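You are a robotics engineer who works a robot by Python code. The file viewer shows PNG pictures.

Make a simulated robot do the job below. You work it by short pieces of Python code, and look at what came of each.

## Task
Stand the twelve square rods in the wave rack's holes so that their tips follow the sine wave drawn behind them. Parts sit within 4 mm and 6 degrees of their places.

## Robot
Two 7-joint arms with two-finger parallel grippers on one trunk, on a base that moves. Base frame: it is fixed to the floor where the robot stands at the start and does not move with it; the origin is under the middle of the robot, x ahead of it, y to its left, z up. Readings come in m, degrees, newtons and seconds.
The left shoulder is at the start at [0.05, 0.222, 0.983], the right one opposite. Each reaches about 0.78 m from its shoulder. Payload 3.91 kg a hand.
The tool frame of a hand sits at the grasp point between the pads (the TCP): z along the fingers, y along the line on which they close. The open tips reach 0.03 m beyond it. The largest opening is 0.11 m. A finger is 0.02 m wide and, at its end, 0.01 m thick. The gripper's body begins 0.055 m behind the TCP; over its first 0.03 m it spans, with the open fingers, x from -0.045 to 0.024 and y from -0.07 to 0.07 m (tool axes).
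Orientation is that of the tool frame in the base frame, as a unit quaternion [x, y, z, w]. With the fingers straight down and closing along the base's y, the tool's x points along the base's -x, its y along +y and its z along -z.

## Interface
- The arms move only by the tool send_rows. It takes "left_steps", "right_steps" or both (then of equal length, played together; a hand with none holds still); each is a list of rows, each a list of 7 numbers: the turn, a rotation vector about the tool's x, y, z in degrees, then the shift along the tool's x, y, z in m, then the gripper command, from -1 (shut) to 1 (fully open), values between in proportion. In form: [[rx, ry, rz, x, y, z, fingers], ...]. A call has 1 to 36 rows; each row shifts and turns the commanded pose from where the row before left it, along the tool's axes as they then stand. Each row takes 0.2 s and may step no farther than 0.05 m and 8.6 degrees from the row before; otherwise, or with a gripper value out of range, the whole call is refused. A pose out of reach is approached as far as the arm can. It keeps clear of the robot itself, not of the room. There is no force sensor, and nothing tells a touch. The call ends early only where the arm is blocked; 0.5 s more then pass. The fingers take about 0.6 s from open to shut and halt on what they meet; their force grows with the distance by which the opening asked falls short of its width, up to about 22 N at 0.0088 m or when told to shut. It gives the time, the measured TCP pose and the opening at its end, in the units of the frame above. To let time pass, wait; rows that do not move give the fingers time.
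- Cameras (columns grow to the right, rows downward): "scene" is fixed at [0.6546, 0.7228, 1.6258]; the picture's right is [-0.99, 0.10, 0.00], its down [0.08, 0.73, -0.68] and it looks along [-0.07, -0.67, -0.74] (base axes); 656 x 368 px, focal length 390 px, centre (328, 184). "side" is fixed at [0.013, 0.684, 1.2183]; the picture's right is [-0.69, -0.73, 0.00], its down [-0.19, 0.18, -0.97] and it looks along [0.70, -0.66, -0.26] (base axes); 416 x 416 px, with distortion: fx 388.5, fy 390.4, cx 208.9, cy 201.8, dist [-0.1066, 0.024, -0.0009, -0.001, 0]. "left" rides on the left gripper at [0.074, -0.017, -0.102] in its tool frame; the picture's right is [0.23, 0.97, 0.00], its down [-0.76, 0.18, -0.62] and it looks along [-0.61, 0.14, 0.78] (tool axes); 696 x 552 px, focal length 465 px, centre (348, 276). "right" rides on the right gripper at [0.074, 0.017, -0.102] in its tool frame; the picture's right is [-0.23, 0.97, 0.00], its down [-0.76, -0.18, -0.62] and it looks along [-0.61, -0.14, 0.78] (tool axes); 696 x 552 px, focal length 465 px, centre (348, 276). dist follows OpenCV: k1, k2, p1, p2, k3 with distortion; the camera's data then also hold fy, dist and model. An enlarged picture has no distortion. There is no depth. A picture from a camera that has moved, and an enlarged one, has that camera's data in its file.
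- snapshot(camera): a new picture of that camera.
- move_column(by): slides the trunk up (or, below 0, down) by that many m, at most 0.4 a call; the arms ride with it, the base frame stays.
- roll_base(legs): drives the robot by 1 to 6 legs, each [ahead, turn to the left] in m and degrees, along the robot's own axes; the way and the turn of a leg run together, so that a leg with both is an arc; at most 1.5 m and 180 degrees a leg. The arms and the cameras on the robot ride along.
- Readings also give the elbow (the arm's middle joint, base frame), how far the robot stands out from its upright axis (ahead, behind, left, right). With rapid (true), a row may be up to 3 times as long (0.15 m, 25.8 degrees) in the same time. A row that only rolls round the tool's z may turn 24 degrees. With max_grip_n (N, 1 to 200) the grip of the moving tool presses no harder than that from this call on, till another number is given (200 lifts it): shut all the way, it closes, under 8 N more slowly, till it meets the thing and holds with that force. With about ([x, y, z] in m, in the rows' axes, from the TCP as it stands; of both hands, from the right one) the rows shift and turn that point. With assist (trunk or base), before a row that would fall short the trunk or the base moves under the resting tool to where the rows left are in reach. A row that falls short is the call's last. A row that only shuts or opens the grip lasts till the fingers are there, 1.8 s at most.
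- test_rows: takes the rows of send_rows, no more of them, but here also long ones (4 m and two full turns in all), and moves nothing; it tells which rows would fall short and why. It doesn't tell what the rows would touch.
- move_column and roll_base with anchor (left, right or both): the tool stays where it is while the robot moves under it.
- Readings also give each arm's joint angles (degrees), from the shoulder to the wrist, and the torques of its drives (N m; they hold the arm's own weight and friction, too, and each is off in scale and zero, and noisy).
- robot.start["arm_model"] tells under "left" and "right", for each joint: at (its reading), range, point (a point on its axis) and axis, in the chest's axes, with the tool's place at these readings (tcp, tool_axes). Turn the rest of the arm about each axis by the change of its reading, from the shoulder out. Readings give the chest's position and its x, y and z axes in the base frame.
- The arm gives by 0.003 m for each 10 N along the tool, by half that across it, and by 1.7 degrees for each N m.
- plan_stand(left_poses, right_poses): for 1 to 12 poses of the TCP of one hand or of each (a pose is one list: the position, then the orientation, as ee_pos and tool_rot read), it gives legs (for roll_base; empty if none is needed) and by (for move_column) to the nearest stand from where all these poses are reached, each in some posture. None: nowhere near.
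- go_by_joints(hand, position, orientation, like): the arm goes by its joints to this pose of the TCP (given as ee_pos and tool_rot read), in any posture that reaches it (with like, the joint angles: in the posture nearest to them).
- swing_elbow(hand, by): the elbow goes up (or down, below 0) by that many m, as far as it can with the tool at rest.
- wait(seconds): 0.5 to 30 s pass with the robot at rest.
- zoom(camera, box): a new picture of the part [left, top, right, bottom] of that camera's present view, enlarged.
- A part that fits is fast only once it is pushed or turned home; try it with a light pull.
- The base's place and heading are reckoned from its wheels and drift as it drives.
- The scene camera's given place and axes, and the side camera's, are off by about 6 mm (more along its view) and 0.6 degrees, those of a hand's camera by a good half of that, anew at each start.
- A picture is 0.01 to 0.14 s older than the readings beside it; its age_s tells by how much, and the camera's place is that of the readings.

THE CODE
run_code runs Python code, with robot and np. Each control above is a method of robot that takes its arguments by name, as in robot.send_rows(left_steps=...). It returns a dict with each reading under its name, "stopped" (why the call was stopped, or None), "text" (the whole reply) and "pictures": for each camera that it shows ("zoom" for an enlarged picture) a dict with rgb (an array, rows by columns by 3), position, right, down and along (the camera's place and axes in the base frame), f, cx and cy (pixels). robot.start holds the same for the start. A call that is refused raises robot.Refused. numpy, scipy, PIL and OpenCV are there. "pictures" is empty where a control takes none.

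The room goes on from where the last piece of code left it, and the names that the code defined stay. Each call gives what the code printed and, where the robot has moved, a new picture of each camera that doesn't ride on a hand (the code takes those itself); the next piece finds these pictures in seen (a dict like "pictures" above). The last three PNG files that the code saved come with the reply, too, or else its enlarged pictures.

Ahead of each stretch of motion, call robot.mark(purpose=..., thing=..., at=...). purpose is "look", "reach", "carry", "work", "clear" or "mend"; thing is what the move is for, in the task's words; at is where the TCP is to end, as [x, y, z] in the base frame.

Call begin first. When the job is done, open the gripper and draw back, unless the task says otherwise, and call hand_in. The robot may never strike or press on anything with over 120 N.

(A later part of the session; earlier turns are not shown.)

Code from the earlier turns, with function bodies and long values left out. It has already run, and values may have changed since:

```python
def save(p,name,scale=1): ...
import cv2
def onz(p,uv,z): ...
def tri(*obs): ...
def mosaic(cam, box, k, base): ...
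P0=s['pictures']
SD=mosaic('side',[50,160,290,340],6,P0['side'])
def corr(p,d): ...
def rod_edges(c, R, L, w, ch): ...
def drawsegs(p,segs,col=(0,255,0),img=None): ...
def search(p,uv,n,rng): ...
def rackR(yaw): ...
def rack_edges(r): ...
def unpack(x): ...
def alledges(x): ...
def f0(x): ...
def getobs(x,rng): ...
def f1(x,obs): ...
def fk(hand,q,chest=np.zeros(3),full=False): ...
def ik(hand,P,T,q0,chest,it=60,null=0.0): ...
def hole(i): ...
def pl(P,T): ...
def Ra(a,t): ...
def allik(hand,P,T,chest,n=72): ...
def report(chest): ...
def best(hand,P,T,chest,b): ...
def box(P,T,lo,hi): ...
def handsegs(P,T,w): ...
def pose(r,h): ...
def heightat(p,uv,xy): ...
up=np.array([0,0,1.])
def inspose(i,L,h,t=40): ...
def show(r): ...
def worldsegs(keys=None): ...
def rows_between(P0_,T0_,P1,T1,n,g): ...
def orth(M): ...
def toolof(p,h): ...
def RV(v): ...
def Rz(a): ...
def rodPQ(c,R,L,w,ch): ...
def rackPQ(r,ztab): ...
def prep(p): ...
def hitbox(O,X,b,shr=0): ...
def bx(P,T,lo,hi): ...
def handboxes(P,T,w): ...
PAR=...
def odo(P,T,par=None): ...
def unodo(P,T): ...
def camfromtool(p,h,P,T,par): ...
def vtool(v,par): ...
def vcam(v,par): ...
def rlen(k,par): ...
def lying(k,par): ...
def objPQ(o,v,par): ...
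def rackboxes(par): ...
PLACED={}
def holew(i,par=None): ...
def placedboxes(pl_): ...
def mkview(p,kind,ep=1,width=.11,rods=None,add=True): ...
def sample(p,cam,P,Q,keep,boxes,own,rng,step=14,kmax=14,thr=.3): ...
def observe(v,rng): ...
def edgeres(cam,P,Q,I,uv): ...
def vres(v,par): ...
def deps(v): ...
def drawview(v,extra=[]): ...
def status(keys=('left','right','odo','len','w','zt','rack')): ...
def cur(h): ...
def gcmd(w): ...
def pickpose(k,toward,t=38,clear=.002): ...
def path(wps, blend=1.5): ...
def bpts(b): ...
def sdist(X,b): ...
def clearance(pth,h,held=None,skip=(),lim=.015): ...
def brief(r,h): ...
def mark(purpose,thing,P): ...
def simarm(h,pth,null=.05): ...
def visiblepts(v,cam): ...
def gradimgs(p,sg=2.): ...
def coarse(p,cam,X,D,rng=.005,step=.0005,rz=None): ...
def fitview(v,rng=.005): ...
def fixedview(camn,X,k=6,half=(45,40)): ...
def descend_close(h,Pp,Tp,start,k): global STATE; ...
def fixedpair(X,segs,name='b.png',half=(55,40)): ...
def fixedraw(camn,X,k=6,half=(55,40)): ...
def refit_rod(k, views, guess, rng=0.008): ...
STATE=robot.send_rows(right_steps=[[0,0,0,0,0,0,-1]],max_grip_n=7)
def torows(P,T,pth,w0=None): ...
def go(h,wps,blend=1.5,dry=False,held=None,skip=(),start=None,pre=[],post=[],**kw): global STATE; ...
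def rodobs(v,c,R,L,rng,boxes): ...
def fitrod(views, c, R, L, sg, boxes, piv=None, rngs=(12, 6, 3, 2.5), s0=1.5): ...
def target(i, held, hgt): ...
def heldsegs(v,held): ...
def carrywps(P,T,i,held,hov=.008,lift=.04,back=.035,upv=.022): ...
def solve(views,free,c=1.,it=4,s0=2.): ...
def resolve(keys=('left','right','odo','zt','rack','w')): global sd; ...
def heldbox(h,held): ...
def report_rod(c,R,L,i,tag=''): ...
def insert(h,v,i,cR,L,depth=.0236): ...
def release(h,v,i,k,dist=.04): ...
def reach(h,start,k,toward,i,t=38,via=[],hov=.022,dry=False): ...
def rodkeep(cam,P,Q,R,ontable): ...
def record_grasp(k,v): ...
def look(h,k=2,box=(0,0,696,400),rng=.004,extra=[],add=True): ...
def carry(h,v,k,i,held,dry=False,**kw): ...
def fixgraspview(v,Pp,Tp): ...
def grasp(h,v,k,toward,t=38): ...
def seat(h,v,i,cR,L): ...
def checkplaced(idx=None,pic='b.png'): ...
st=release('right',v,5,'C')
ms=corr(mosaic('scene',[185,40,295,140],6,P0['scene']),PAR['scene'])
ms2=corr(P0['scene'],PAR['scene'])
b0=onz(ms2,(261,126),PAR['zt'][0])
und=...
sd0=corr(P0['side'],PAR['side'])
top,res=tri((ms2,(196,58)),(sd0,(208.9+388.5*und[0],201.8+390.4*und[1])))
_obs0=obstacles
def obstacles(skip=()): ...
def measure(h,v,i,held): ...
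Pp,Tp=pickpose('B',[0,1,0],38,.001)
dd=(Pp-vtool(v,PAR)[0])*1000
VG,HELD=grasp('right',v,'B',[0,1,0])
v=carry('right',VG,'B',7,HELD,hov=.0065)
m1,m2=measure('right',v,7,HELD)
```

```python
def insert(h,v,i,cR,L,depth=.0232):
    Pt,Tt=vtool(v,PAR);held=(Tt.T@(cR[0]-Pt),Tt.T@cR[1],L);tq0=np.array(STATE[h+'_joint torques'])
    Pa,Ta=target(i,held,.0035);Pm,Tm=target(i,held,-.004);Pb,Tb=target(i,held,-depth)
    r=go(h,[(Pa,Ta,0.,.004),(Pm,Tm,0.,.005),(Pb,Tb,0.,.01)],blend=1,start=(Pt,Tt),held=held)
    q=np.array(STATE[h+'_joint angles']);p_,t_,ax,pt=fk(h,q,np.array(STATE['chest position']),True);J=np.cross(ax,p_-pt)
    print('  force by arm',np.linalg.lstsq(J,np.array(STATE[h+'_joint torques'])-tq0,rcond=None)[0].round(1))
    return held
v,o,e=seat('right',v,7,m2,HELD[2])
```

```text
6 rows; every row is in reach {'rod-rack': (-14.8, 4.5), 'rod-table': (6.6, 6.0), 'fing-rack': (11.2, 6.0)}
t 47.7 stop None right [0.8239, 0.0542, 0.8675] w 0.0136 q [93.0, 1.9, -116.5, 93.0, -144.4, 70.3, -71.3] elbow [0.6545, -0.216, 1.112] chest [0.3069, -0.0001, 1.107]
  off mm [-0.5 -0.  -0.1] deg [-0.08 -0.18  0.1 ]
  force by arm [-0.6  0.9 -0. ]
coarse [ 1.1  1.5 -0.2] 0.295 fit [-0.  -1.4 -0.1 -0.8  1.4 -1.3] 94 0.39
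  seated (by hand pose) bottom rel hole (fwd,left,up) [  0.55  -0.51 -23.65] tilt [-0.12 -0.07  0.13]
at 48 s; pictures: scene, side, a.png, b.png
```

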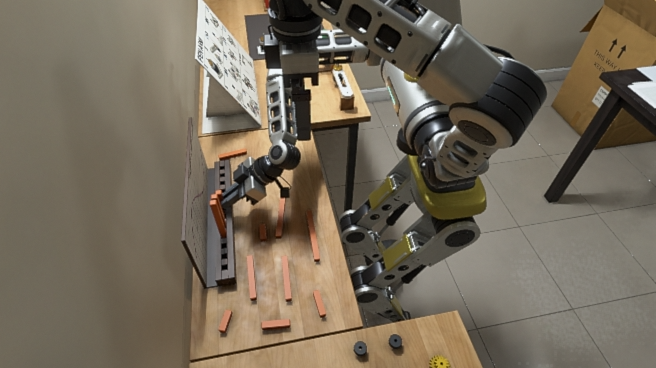

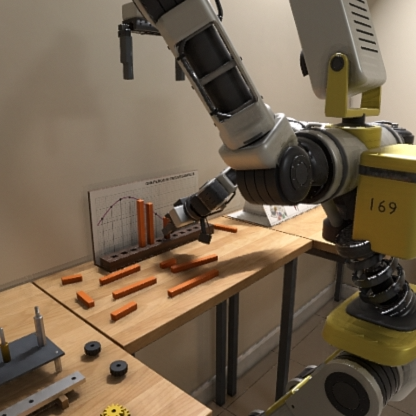

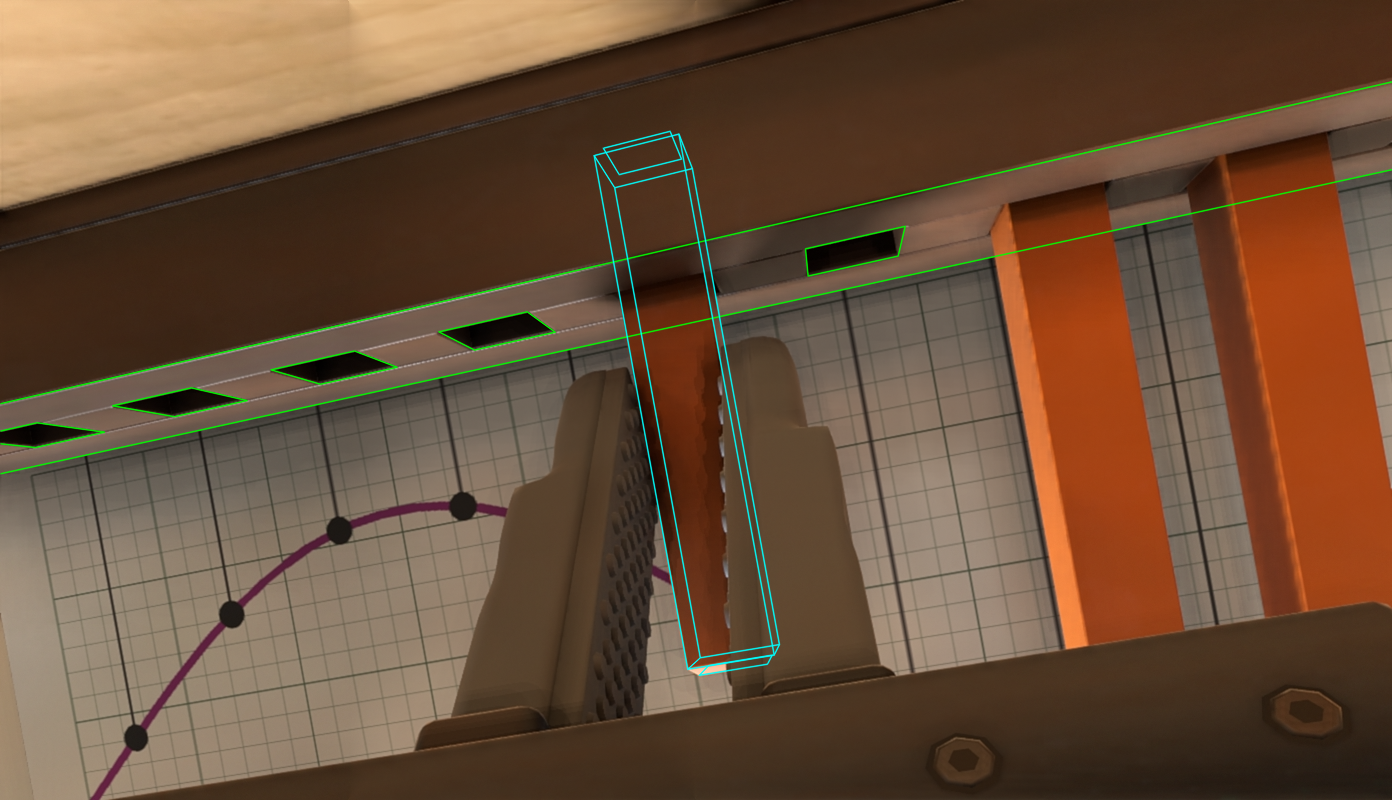

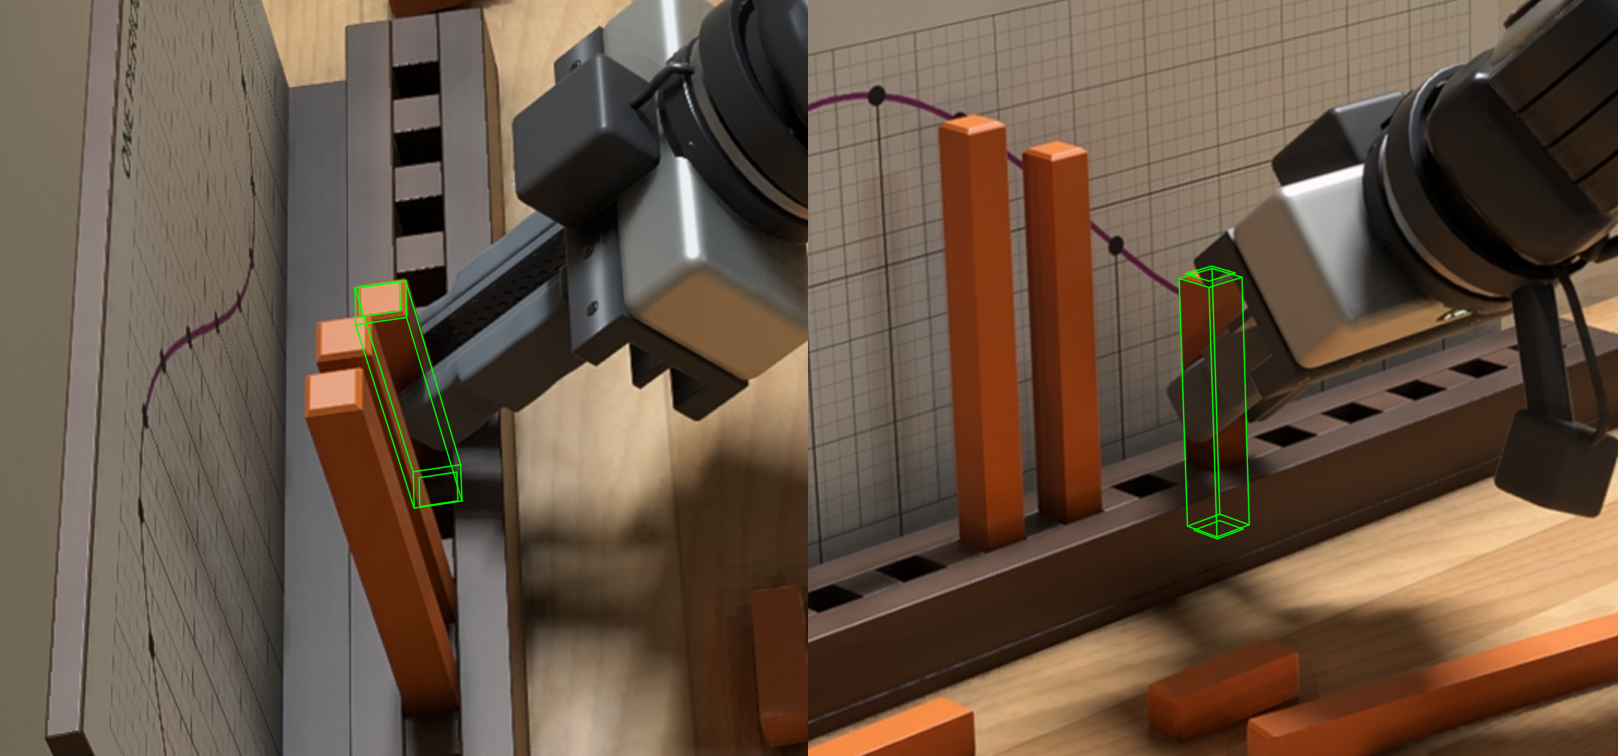

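```python
st=release('right',v,7,'B')
Pp,Tp=pickpose('A',[1,0,0],40,.001)
pth=reach('right',st,'A',[1,0,0],12,t=40,dry=True);simarm('right',pth[::2]);print(clearance([(*st,.02)]+pth,'right',lim=.04))
```

```text
4 rows; every row is in reach {'fing-rack': (10.7, 0.0)}
t 49.2 stop None right [0.7924, 0.0531, 0.8926] w 0.0207 q [96.3, 3.1, -114.4, 101.6, -142.1, 76.8, -68.8] elbow [0.6521, -0.2203, 1.1318] chest [0.3069, -0.0001, 1.107]
  off mm [-1.3  1.8  0.7] deg [ 0.13 -0.1  -0.5 ]
26 rows; every row is in reach {'fing-in7': (12.4, 3.5), 'fing-A': (11.5, 26.0)}
[  96.    4. -115.  102. -142.   76.  -67.] 0.0 [ 0.65 -0.22  1.13]
[  95.    7. -113.  103. -143.   77.  -57.] 0.0 [ 0.65 -0.24  1.13]
[  94.   11. -112.  105. -143.   78.  -45.] 0.0 [ 0.65 -0.26  1.12]
[  92.   15. -110.  107. -142.   78.  -33.] 0.0 [ 0.65 -0.28  1.11]
[  91.   19. -108.  108. -142.   78.  -21.] 0.0 [ 0.64 -0.3   1.11]
[  89.   24. -105.  109. -141.   77.  -10.] 0.0 [ 0.64 -0.33  1.1 ]
[  88.   29. -103.  111. -141.   76.    1.] 0.0 [ 0.63 -0.35  1.09]
[  85.   33. -100.  112. -140.   74.   12.] 0.0 [ 0.62 -0.37  1.08]
[  83.   38.  -97.  113. -139.   71.   22.] 0.0 [ 0.6  -0.39  1.07]
[  80.   42.  -93.  113. -138.   69.   32.] 0.0 [ 0.59 -0.41  1.07]
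[  77.   47.  -90.  113. -137.   66.   42.] 0.0 [ 0.57 -0.43  1.06]
[  74.   51.  -86.  114. -136.   62.   52.] 0.0 [ 0.55 -0.44  1.05]
[  70.   52.  -86.  112. -139.   59.   57.] 0.0 [ 0.54 -0.44  1.04]
{'fing-rack': (np.float64(21.4), 26.0), 'fing-in5': (np.float64(36.5), 0.0), 'fing-in7': (np.float64(12.4), 3.5), 'fing-A': (np.float64(11.5), 26.0), 'fing-table': (np.float64(23.0), 26.0)}
at 49 s; pictures: scene, side
```

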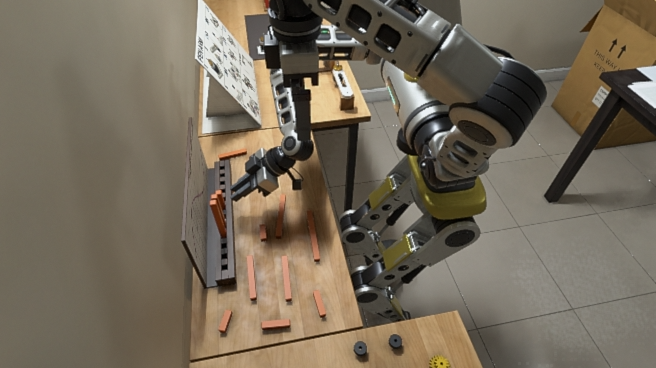

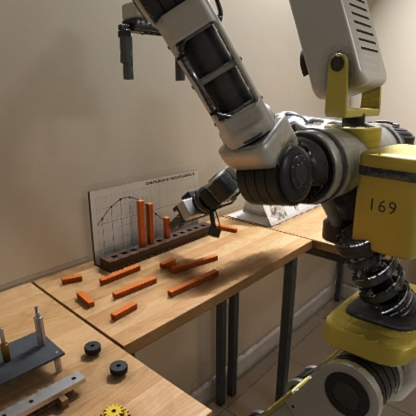

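```python
def pick(h,st,k,toward,i,t=38,via=[]):
    v=reach(h,st,k,toward,i,t=t,via=via)
    Pp,Tp=pickpose(k,toward,t,.001);dd=(Pp-vtool(v,PAR)[0])*1000;print(dd.round(1))
    assert np.abs(dd[:2]).max()<3.5 and abs(dd[2]+22)<2.5
    return grasp(h,v,k,toward,t)
VG,HELD=pick('right',st,'A',[1,0,0],12,40)
pth=carry('right',VG,'A',12,HELD,hov=.0065,lift=.055,dry=True);simarm('right',pth[::3]);print(clearance(pth[3:-3],'right',HELD,lim=.04))
```

```text
26 rows; every row is in reach {'fing-in7': (12.4, 3.5), 'fing-A': (11.5, 26.0)}
t 54.7 stop None right [0.8159, -0.1744, 0.8524] w 0.0285 q [56.0, 49.8, -69.2, 112.7, -141.9, 64.8, 51.0] elbow [0.5307, -0.4357, 0.9923] chest [0.3063, 0.0001, 1.1024]
  off mm [-2.9  0.3 -0.1] deg [ 0.22 -0.02 -0.48]
coarse [-1.  -0.6 -0.1] 0.284 fit [ 0.5  0.4 -0.3  3.7  0.9 -2.4] 86 0.49
[  2.4  -1.  -20.9]
5 rows; every row is in reach {'fing-table': (1.0, 3.0)}
t 57.2 stop None right [0.8186, -0.1755, 0.8312] w 0.0136 q [55.1, 49.3, -71.6, 110.4, -144.1, 61.7, 51.2] elbow [0.5297, -0.4365, 0.9881] chest [0.3063, 0.0001, 1.1028]
  off mm [-0.1 -0.8  0.7] deg [-0.34 -0.09  0.05]
coarse [ 0.5 -0.6  0.9] 0.283 fit [-1.1 -0.2  0.2  0.6 -0.   2.6] 43 0.55
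  rod fit d [ 0.6  -0.8  -0.21] [-0.    0.    0.37] sd [0.3 0.1 0.5 2.  2.  1.8] [41] 0.18
  in tool [-0.59 -0.36 30.36] [ 0.7664 -0.0031  0.6423] axis off 5.76 apex from foot 50.17
28 rows; every row is in reach {'fing-table': (0.8, 0.0), 'rod-table': (-0.3, 0.0), 'rod-rack': (6.5, 28.0)}
[  57.   50.  -73.  110. -143.   62.   50.] 0.0 [ 0.53 -0.44  1.  ]
[  66.   51.  -75.  114. -136.   68.   40.] 0.0 [ 0.54 -0.44  1.02]
[  72.   49.  -81.  114. -137.   70.   22.] 0.0 [ 0.56 -0.43  1.04]
[  78.   46.  -88.  115. -138.   72.    5.] 0.0 [ 0.57 -0.42  1.06]
[  83.   44.  -94.  116. -140.   73.  -12.] 0.0 [ 0.58 -0.41  1.07]
[  88.   41.  -99.  117. -141.   73.  -29.] 0.0 [ 0.59 -0.4   1.09]
[  92.   39. -105.  118. -143.   73.  -46.] 0.0 [ 0.6  -0.4   1.11]
[  95.   37. -109.  119. -145.   71.  -64.] 0.0 [ 0.6  -0.39  1.12]
[  98.   35. -112.  119. -146.   69.  -82.] 0.0 [ 0.61 -0.38  1.13]
[  94.   33. -111.  111. -147.   65.  -86.] 0.0 [ 0.62 -0.37  1.11]
{'rod-rack': (np.float64(17.9), 12.0), 'rod-board': (np.float64(38.2), 3.0)}
at 57 s; pictures: scene, side, a.png, c.png
```

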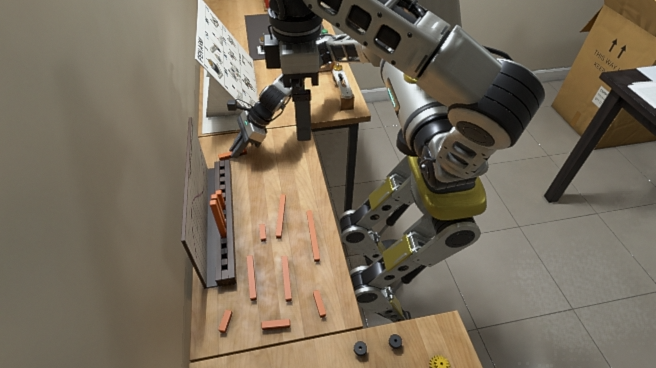

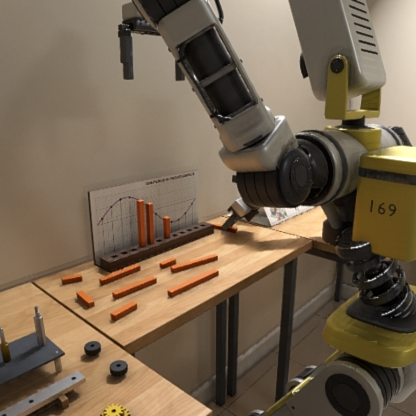

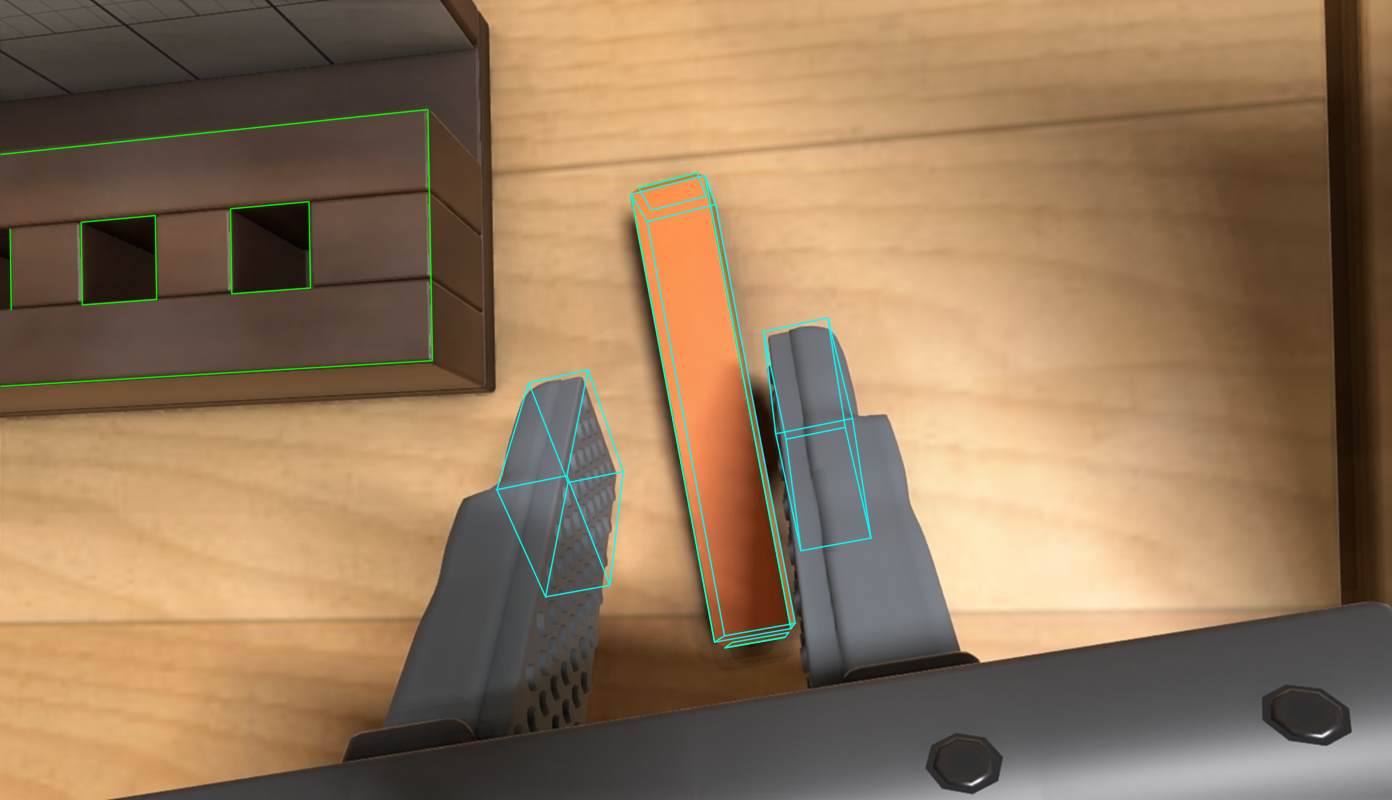

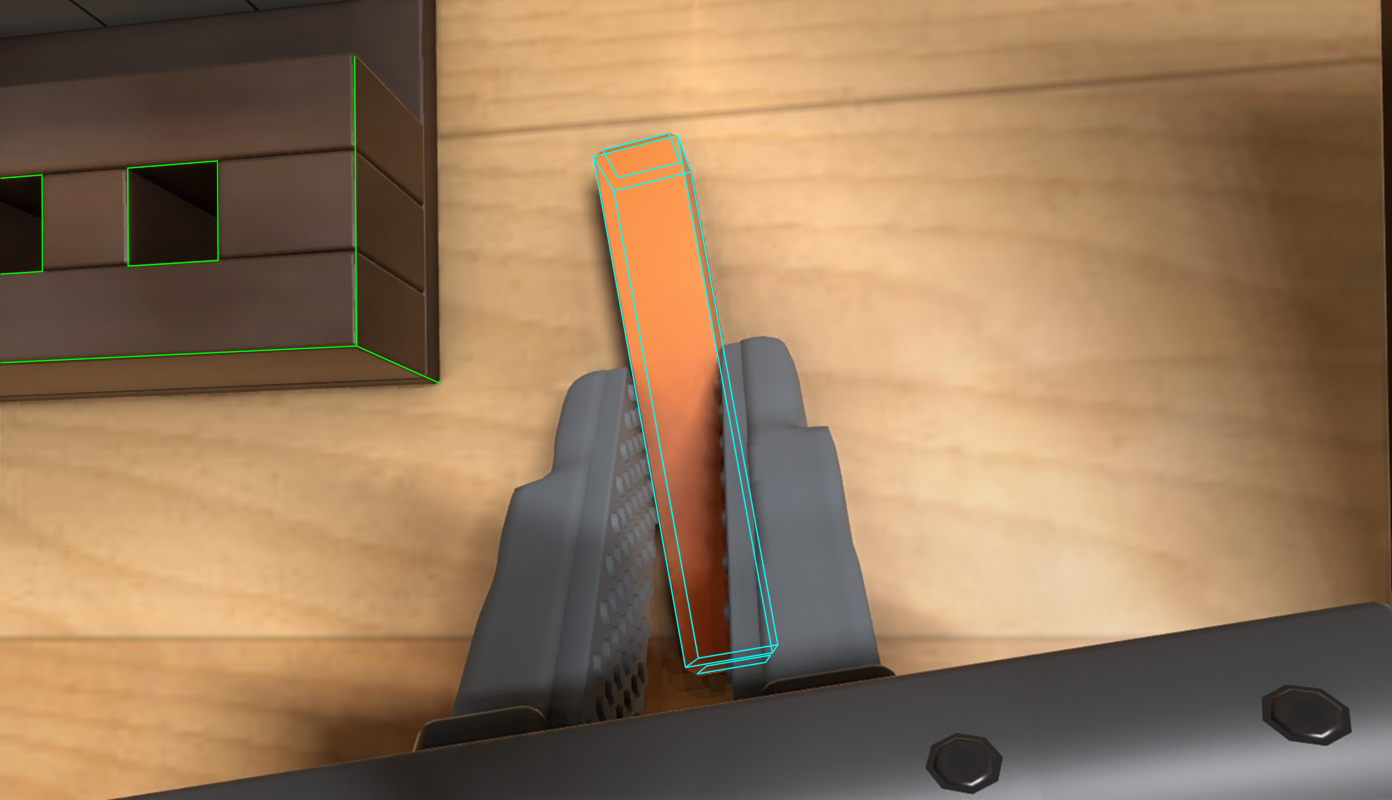

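```python
v=carry('right',VG,'A',12,HELD,hov=.0065,lift=.055)
m1,m2=measure('right',v,12,HELD)
```

```text
28 rows; every row is in reach {'fing-table': (0.8, 0.0), 'rod-table': (-0.3, 0.0), 'rod-rack': (6.5, 28.0)}
t 63.3 stop None right [0.8345, -0.0942, 0.8987] w 0.0135 q [94.8, 33.1, -111.3, 111.7, -147.2, 65.3, -84.8] elbow [0.6146, -0.3707, 1.1148] chest [0.3066, 0.0011, 1.1003]
  off mm [-2.1  0.6  0.5] deg [ 0.32 -0.32 -0.25]
coarse [-2.   0.2 -0.4] 0.277 fit [ 1.6 -0.2  0.5 -2.4  1.1 -1.9] 59 0.22
  predicted bottom rel hole (fwd,left,up) [-0.68  0.25  7.31] tilt [ 0.22 -0.12 -0.2 ]
  rod fit d [ 0.   -0.13 -0.01] [-0.    0.01 -0.04] sd [0.1 0.1 0.2 2.  2.9 1.5] [46] 0.09
  hand cam bottom rel hole (fwd,left,up) [-0.66  0.42  7.31] tilt [ 0.26 -0.12 -0.2 ]
  rod fit d [-0.31 -0.01  0.86] [-0.01  0.19 -0.05] sd [0.3 0.3 0.2 3.  4.2 3.7] [26, 28] 0.22
  fixed cams bottom rel hole (fwd,left,up) [-1.35  0.47  7.63] tilt [ 0.31 -0.31 -0.19]
at 63 s; pictures: scene, side, a.png, b.png
```

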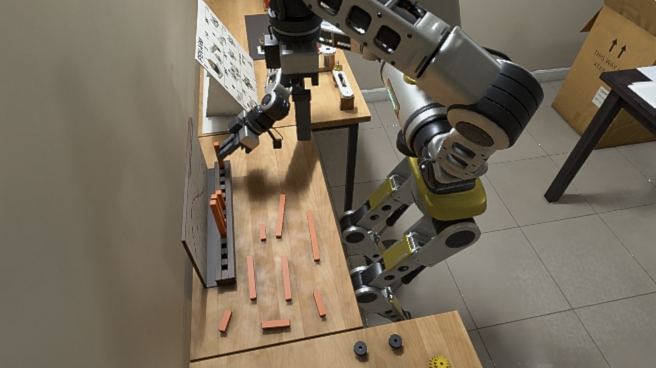

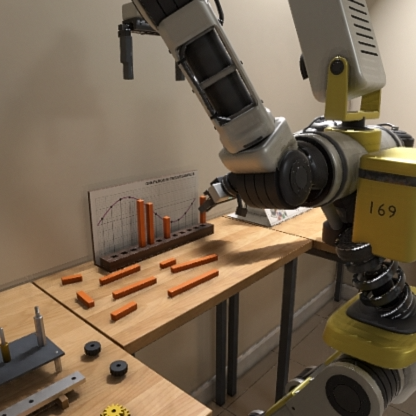

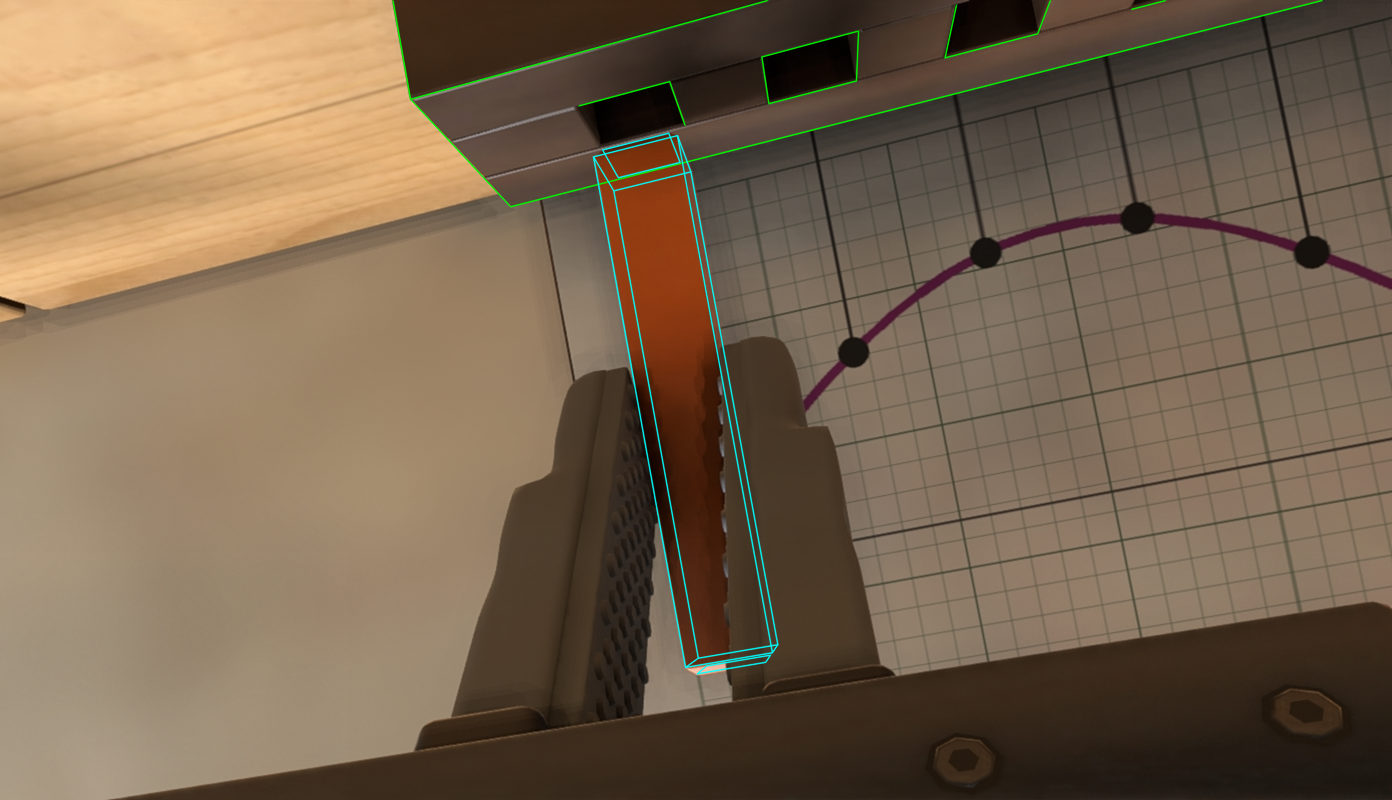

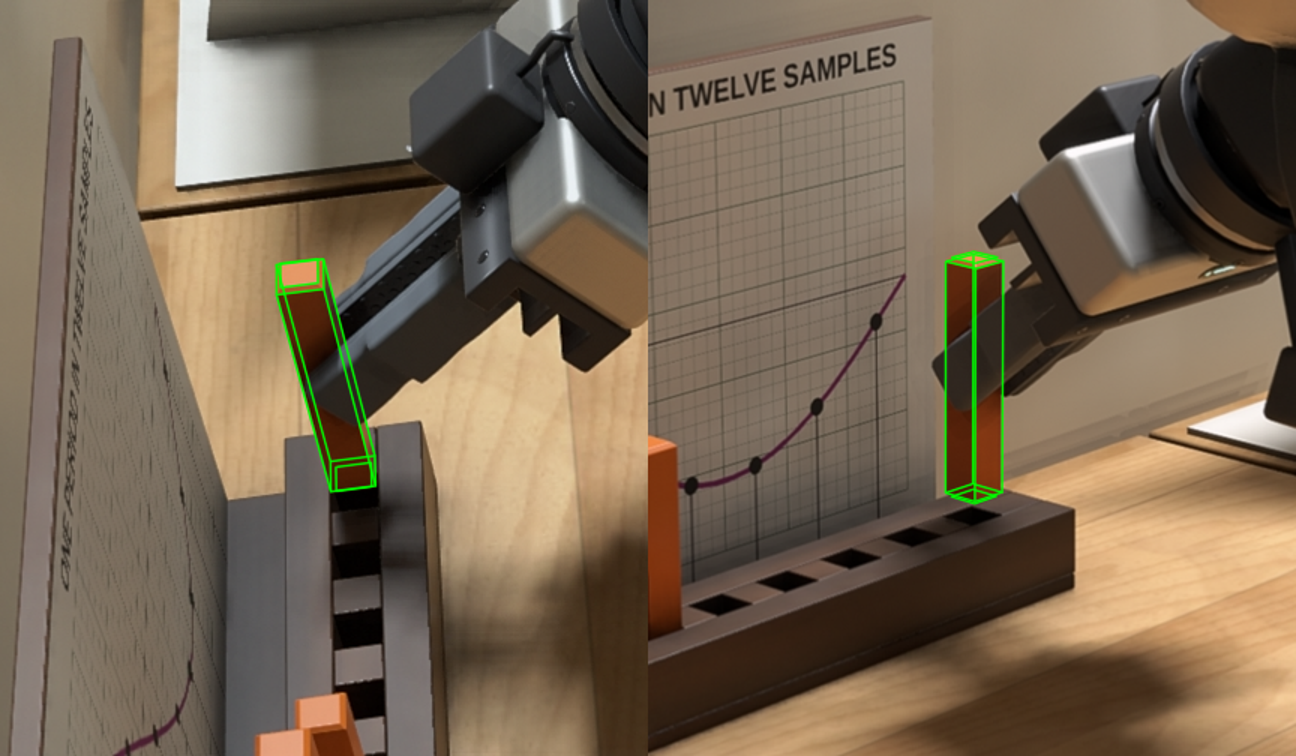

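```python
def mix(m1,m2,a=.65): return (m1[0]*(1-a)+m2[0]*a,orth(m1[1]*(1-a)+m2[1]*a))
v,o,e=seat('right',v,12,mix(m1,m2),HELD[2])
```

```text
6 rows; every row is in reach {'rod-rack': (-14.5, 4.5), 'rod-table': (6.6, 6.0), 'fing-rack': (11.4, 6.0)}
t 65.0 stop None right [0.8376, -0.0939, 0.8686] w 0.0135 q [91.0, 32.0, -112.9, 109.3, -151.7, 63.8, -83.3] elbow [0.6166, -0.3644, 1.0992] chest [0.3066, 0.0011, 1.1003]
  off mm [0.4 1.  0.3] deg [-0.06 -0.1   0.18]
  force by arm [-0.4  1.  -0.6]
coarse [0.1 0.9 0.7] 0.296 fit [-0.5 -0.4 -0.7 -1.1  1.6 -0.1] 91 0.25
  seated (by hand pose) bottom rel hole (fwd,left,up) [  0.4    0.34 -22.98] tilt [-0.19 -0.15  0.25]
at 65 s; pictures: scene, side, a.png, b.png
```

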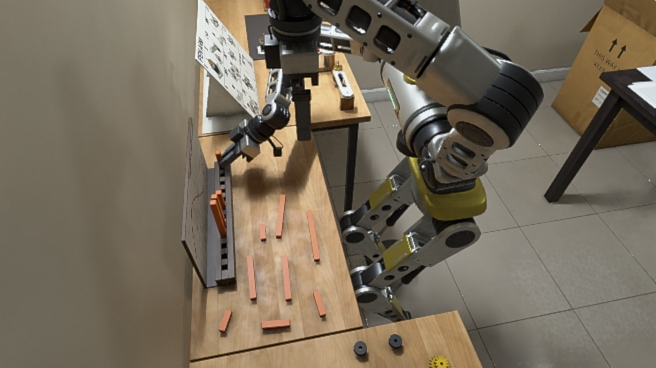

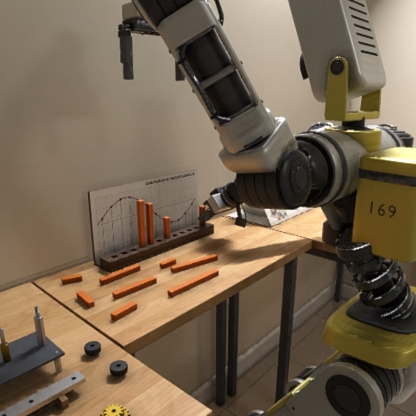

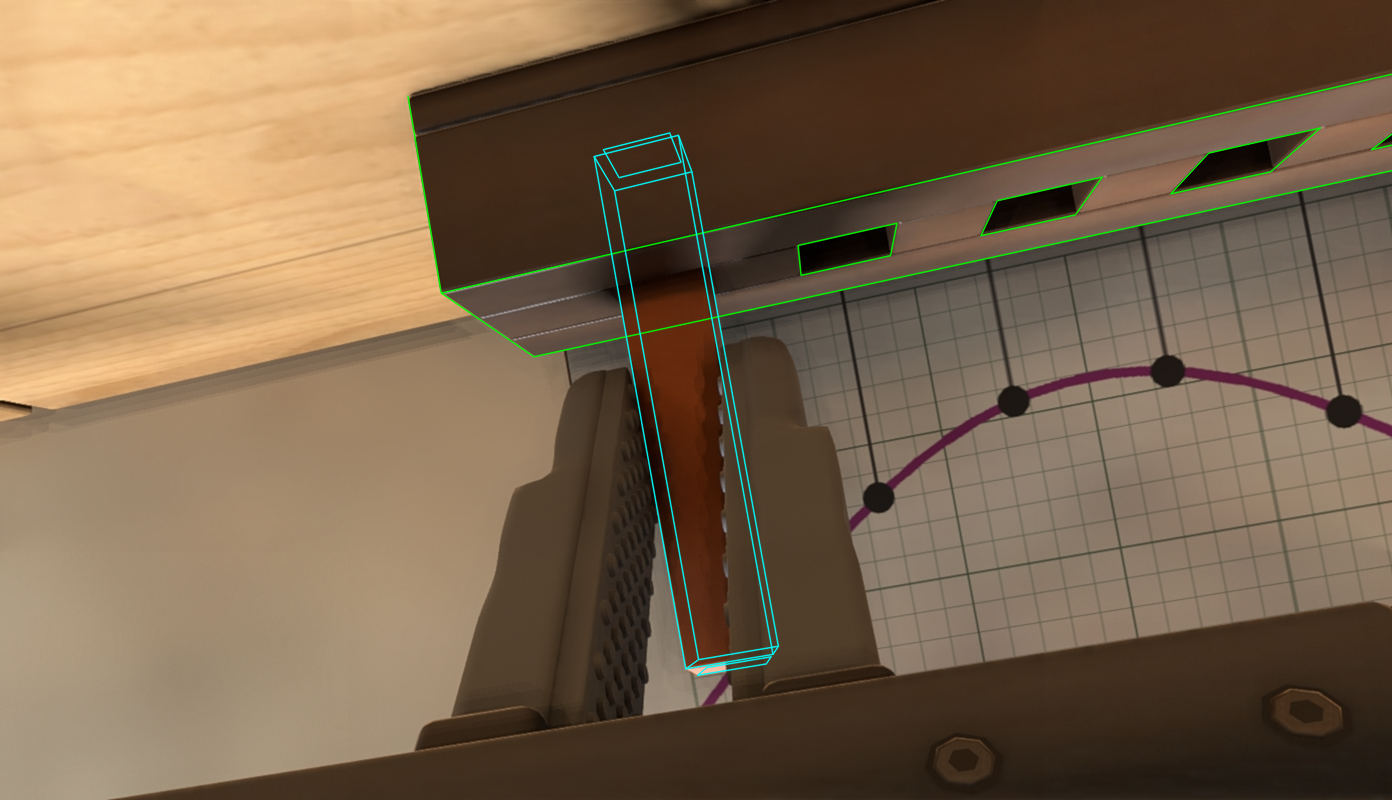

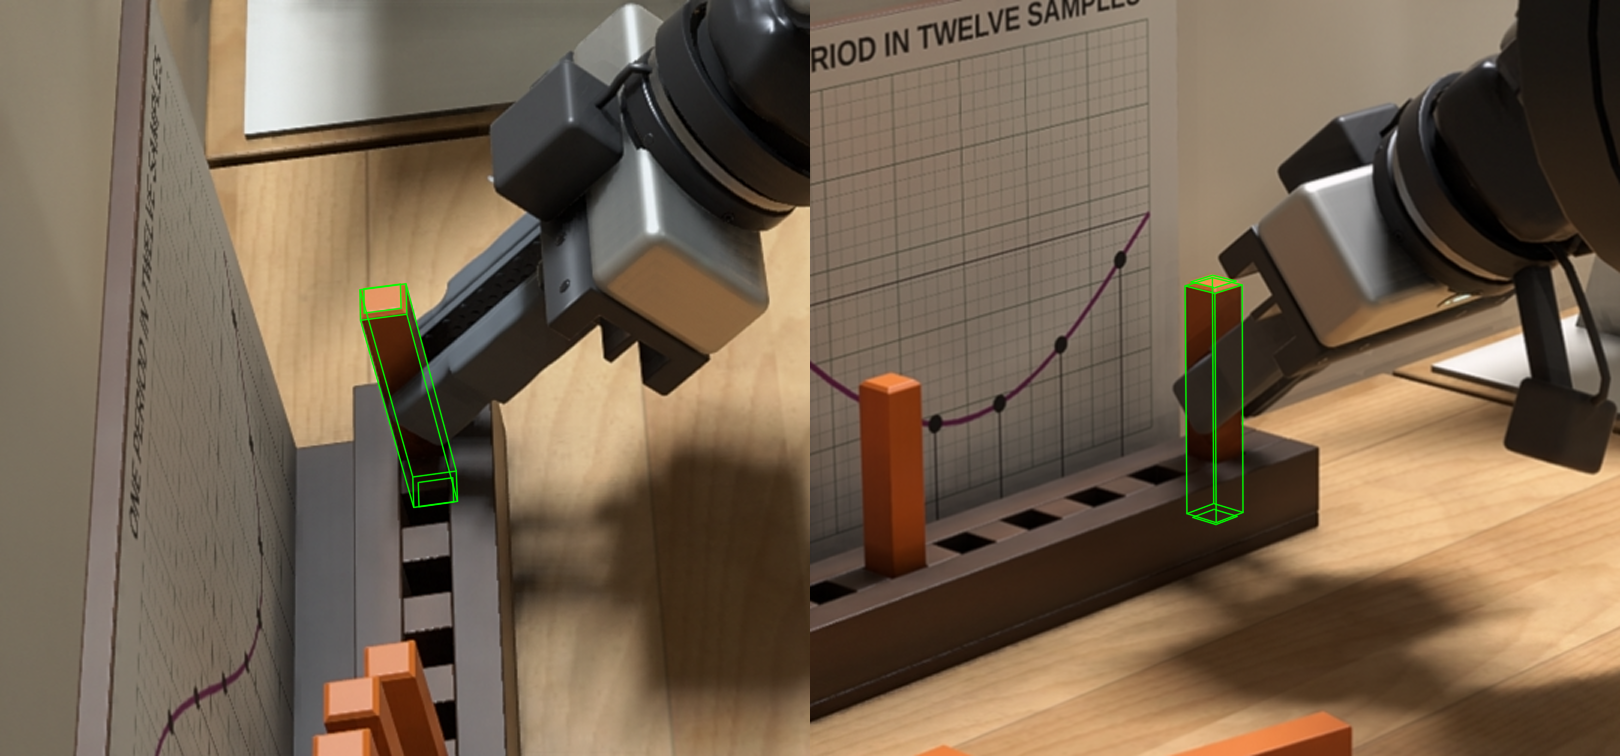

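```python
st=release('right',v,12,'A')
pth=reach('right',st,'G',[0,1,0],10,dry=True);simarm('right',pth[::3]);print(clearance([(*st,.02)]+pth,'right',lim=.03))
Pp,Tp=pickpose('G',[0,1,0],38,.001);print(clearance([(Pp+up*.02,Tp,.028),(Pp,Tp,.028)],'right',lim=.03))
```

```text
4 rows; every row is in reach {'fing-rack': (11.6, 0.0)}
t 66.5 stop None right [0.806, -0.0963, 0.8952] w 0.0202 q [94.2, 34.9, -111.7, 117.9, -149.3, 69.0, -82.8] elbow [0.6082, -0.378, 1.1095] chest [0.3066, 0.0011, 1.1003]
  off mm [-0.8  0.8  1. ] deg [ 0.11  0.32 -0.07]
19 rows; every row is in reach {'fing-G': (11.5, 19.0)}
[  93.   35. -110.  117. -148.   70.  -83.] 0.0 [ 0.61 -0.38  1.11]
[  91.   29. -103.  111. -131.   73.  -74.] 0.0 [ 0.63 -0.35  1.1 ]
[  89.   24.  -96.  103. -116.   74.  -65.] 0.0 [ 0.64 -0.32  1.09]
[  85.   20.  -90.   95. -104.   72.  -55.] 0.0 [ 0.64 -0.3   1.08]
[ 81.  17. -85.  89. -96.  68. -44.] 0.0 [ 0.64 -0.29  1.05]
[ 75.  15. -81.  86. -90.  62. -32.] 0.0 [ 0.64 -0.28  1.03]
[ 71.  14. -82.  84. -90.  57. -31.] 0.0 [ 0.63 -0.28  1.01]
{'fing-in12': (np.float64(16.1), 0.0), 'fing-G': (np.float64(11.5), 19.0), 'fing-E': (np.float64(16.8), 19.0), 'fing-table': (np.float64(23.0), 19.0)}
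{'fing-table': (np.float64(1.0), 1.0), 'fing-G': (np.float64(7.0), 1.0), 'fing-E': (np.float64(11.1), 1.0)}
at 66 s; pictures: scene, side
```

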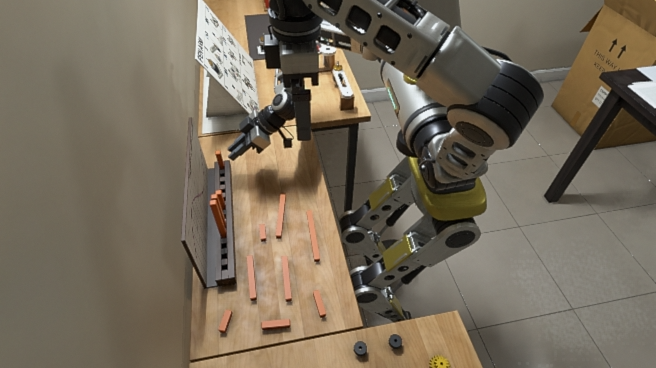

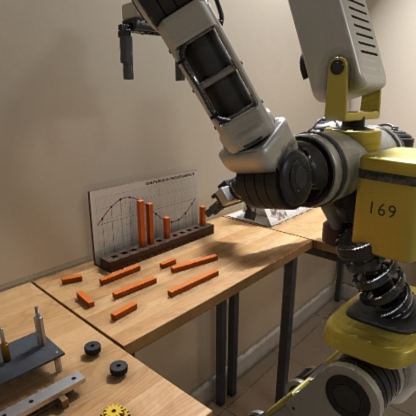

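```python
VG,HELD=pick('right',st,'G',[0,1,0],10)
pth=carry('right',VG,'G',10,HELD,hov=.0065,dry=True);simarm('right',pth[::3]);print(clearance(pth[3:-3],'right',HELD,lim=.03))
```

```text
19 rows; every row is in reach {'fing-G': (11.5, 19.0)}
t 70.7 stop None right [0.7503, 0.1019, 0.8539] w 0.0282 q [67.8, 13.2, -79.2, 83.2, -93.2, 59.2, -31.3] elbow [0.6276, -0.2728, 0.9983] chest [0.3075, -0.0007, 1.1062]
  off mm [0.3 0.1 1. ] deg [-0.11  0.16  0.01]
coarse [0. 0. 0.] 0.294 fit [-0.2  0.  -0.1  0.1  2.  -1. ] 75 0.17
[ -0.2  -0.7 -22. ]
5 rows; every row is in reach {'fing-E': (11.1, 3.0), 'fing-table': (1.0, 3.0)}
t 73.2 stop None right [0.749, 0.1018, 0.8327] w 0.0135 q [65.5, 13.3, -80.0, 81.9, -94.1, 57.0, -33.4] elbow [0.6229, -0.2728, 0.9879] chest [0.3075, -0.0007, 1.1062]
  off mm [-1.  -0.   1.8] deg [ 0.25  0.02 -0.04]
coarse [ 0.6 -0.5  0.9] 0.282 fit [-0.5 -0.  -1.   0.1 -1.4 -2.9] 35 0.23
  rod fit d [-0.15  0.49  0.33] [ 0.   -0.01  0.12] sd [0.2 0.2 0.5 2.  2.  6.1] [42] 0.19
  in tool [ 8.88 -0.18 37.31] [ 0.7848 -0.0037  0.6197] axis off 5.96 apex from foot 42.76
21 rows; every row is in reach {'fing-table': (1.3, 0.0), 'rod-table': (0.2, 0.0), 'rod-rack': (6.5, 21.0)}
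[ 67.  14. -80.  83. -94.  57. -33.] 0.0 [ 0.63 -0.27  0.99]
[ 75.  13. -83.  86. -95.  64. -36.] 0.0 [ 0.64 -0.27  1.03]
[  82.   14.  -88.   90. -101.   69.  -46.] 0.0 [ 0.65 -0.27  1.07]
[  88.   15.  -95.   96. -109.   72.  -54.] 0.0 [ 0.65 -0.28  1.1 ]
[  94.   17. -102.  103. -120.   73.  -61.] 0.0 [ 0.65 -0.29  1.12]
[  98.   19. -110.  111. -135.   74.  -68.] 0.0 [ 0.64 -0.3   1.14]
[  98.   21. -116.  110. -147.   71.  -74.] 0.0 [ 0.64 -0.31  1.14]
{'rod-rack': (np.float64(23.8), 14.0)}
at 73 s; pictures: scene, side, a.png, c.png
```

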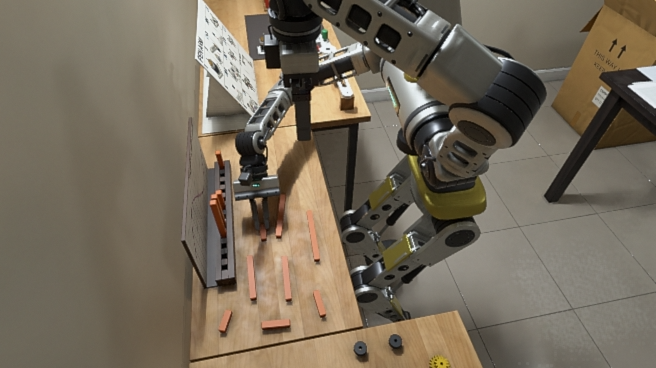

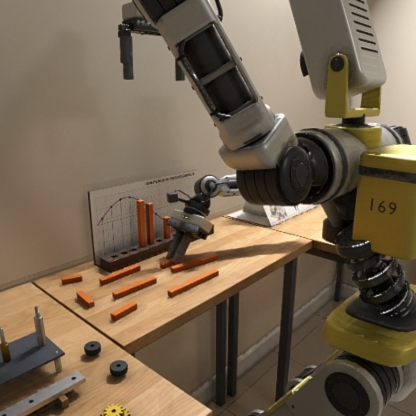

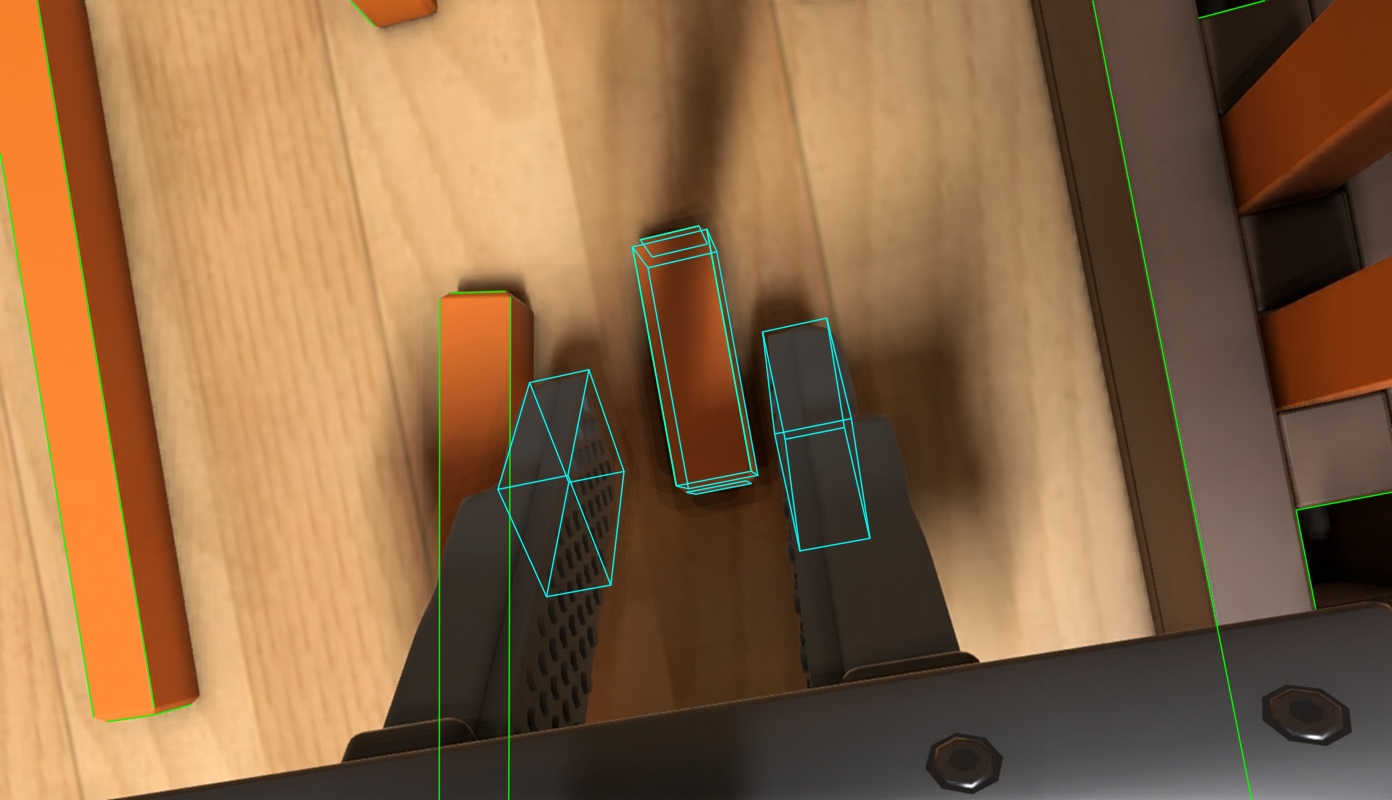

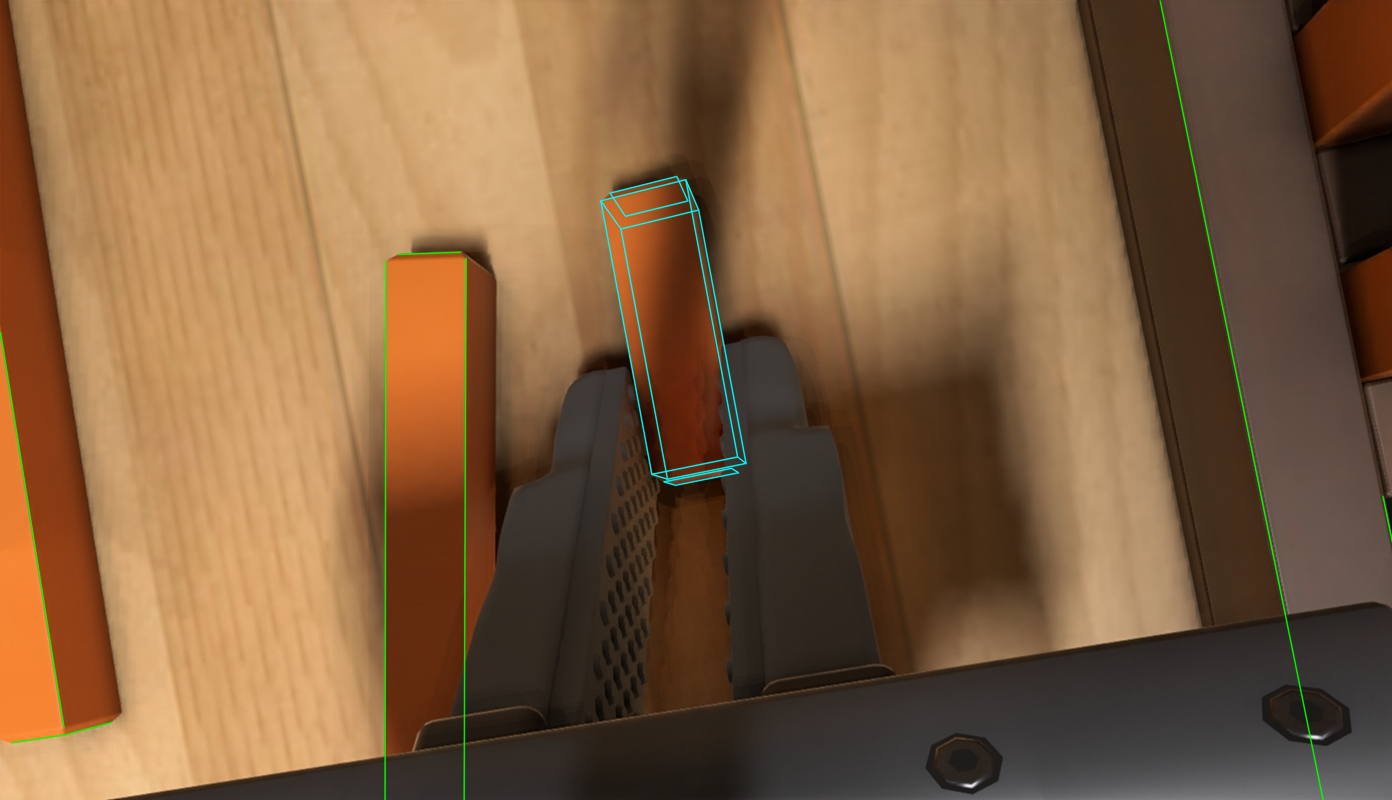

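```python
v=carry('right',VG,'G',10,HELD,hov=.0065)
m1,m2=measure('right',v,10,HELD)
```

```text
21 rows; every row is in reach {'fing-table': (1.3, 0.0), 'rod-table': (0.2, 0.0), 'rod-rack': (6.5, 21.0)}
t 77.9 stop None right [0.8311, -0.0339, 0.8906] w 0.0135 q [95.0, 20.3, -114.5, 106.2, -147.9, 68.6, -76.7] elbow [0.6426, -0.3079, 1.1234] chest [0.3074, -0.0009, 1.1062]
  off mm [-0.6  1.3  0.7] deg [-0.15  0.05  0.34]
coarse [ 0.   0.2 -1. ] 0.293 fit [ 0.1 -0.1  1.  -0.7  3.1 -1.4] 102 0.33
  predicted bottom rel hole (fwd,left,up) [ 0.02 -0.45  6.07] tilt [-0.26  0.26  0.13]
  rod fit d [-0.08 -0.03 -0.02] [ 0.    0.01 -0.05] sd [0.1 0.1 0.2 2.  3.  3.1] [46] 0.05
  hand cam bottom rel hole (fwd,left,up) [ 0.05 -0.39  6.16] tilt [-0.2   0.24  0.13]
  rod fit d [-0.16 -0.05  0.22] [ 0.   -0.01 -0.  ] sd [0.4 0.3 0.3 3.  6.8 3.9] [11, 18] 0.42
  fixed cams bottom rel hole (fwd,left,up) [-0.18 -0.33  6.32] tilt [-0.2   0.25  0.13]
at 78 s; pictures: scene, side, a.png, b.png
```

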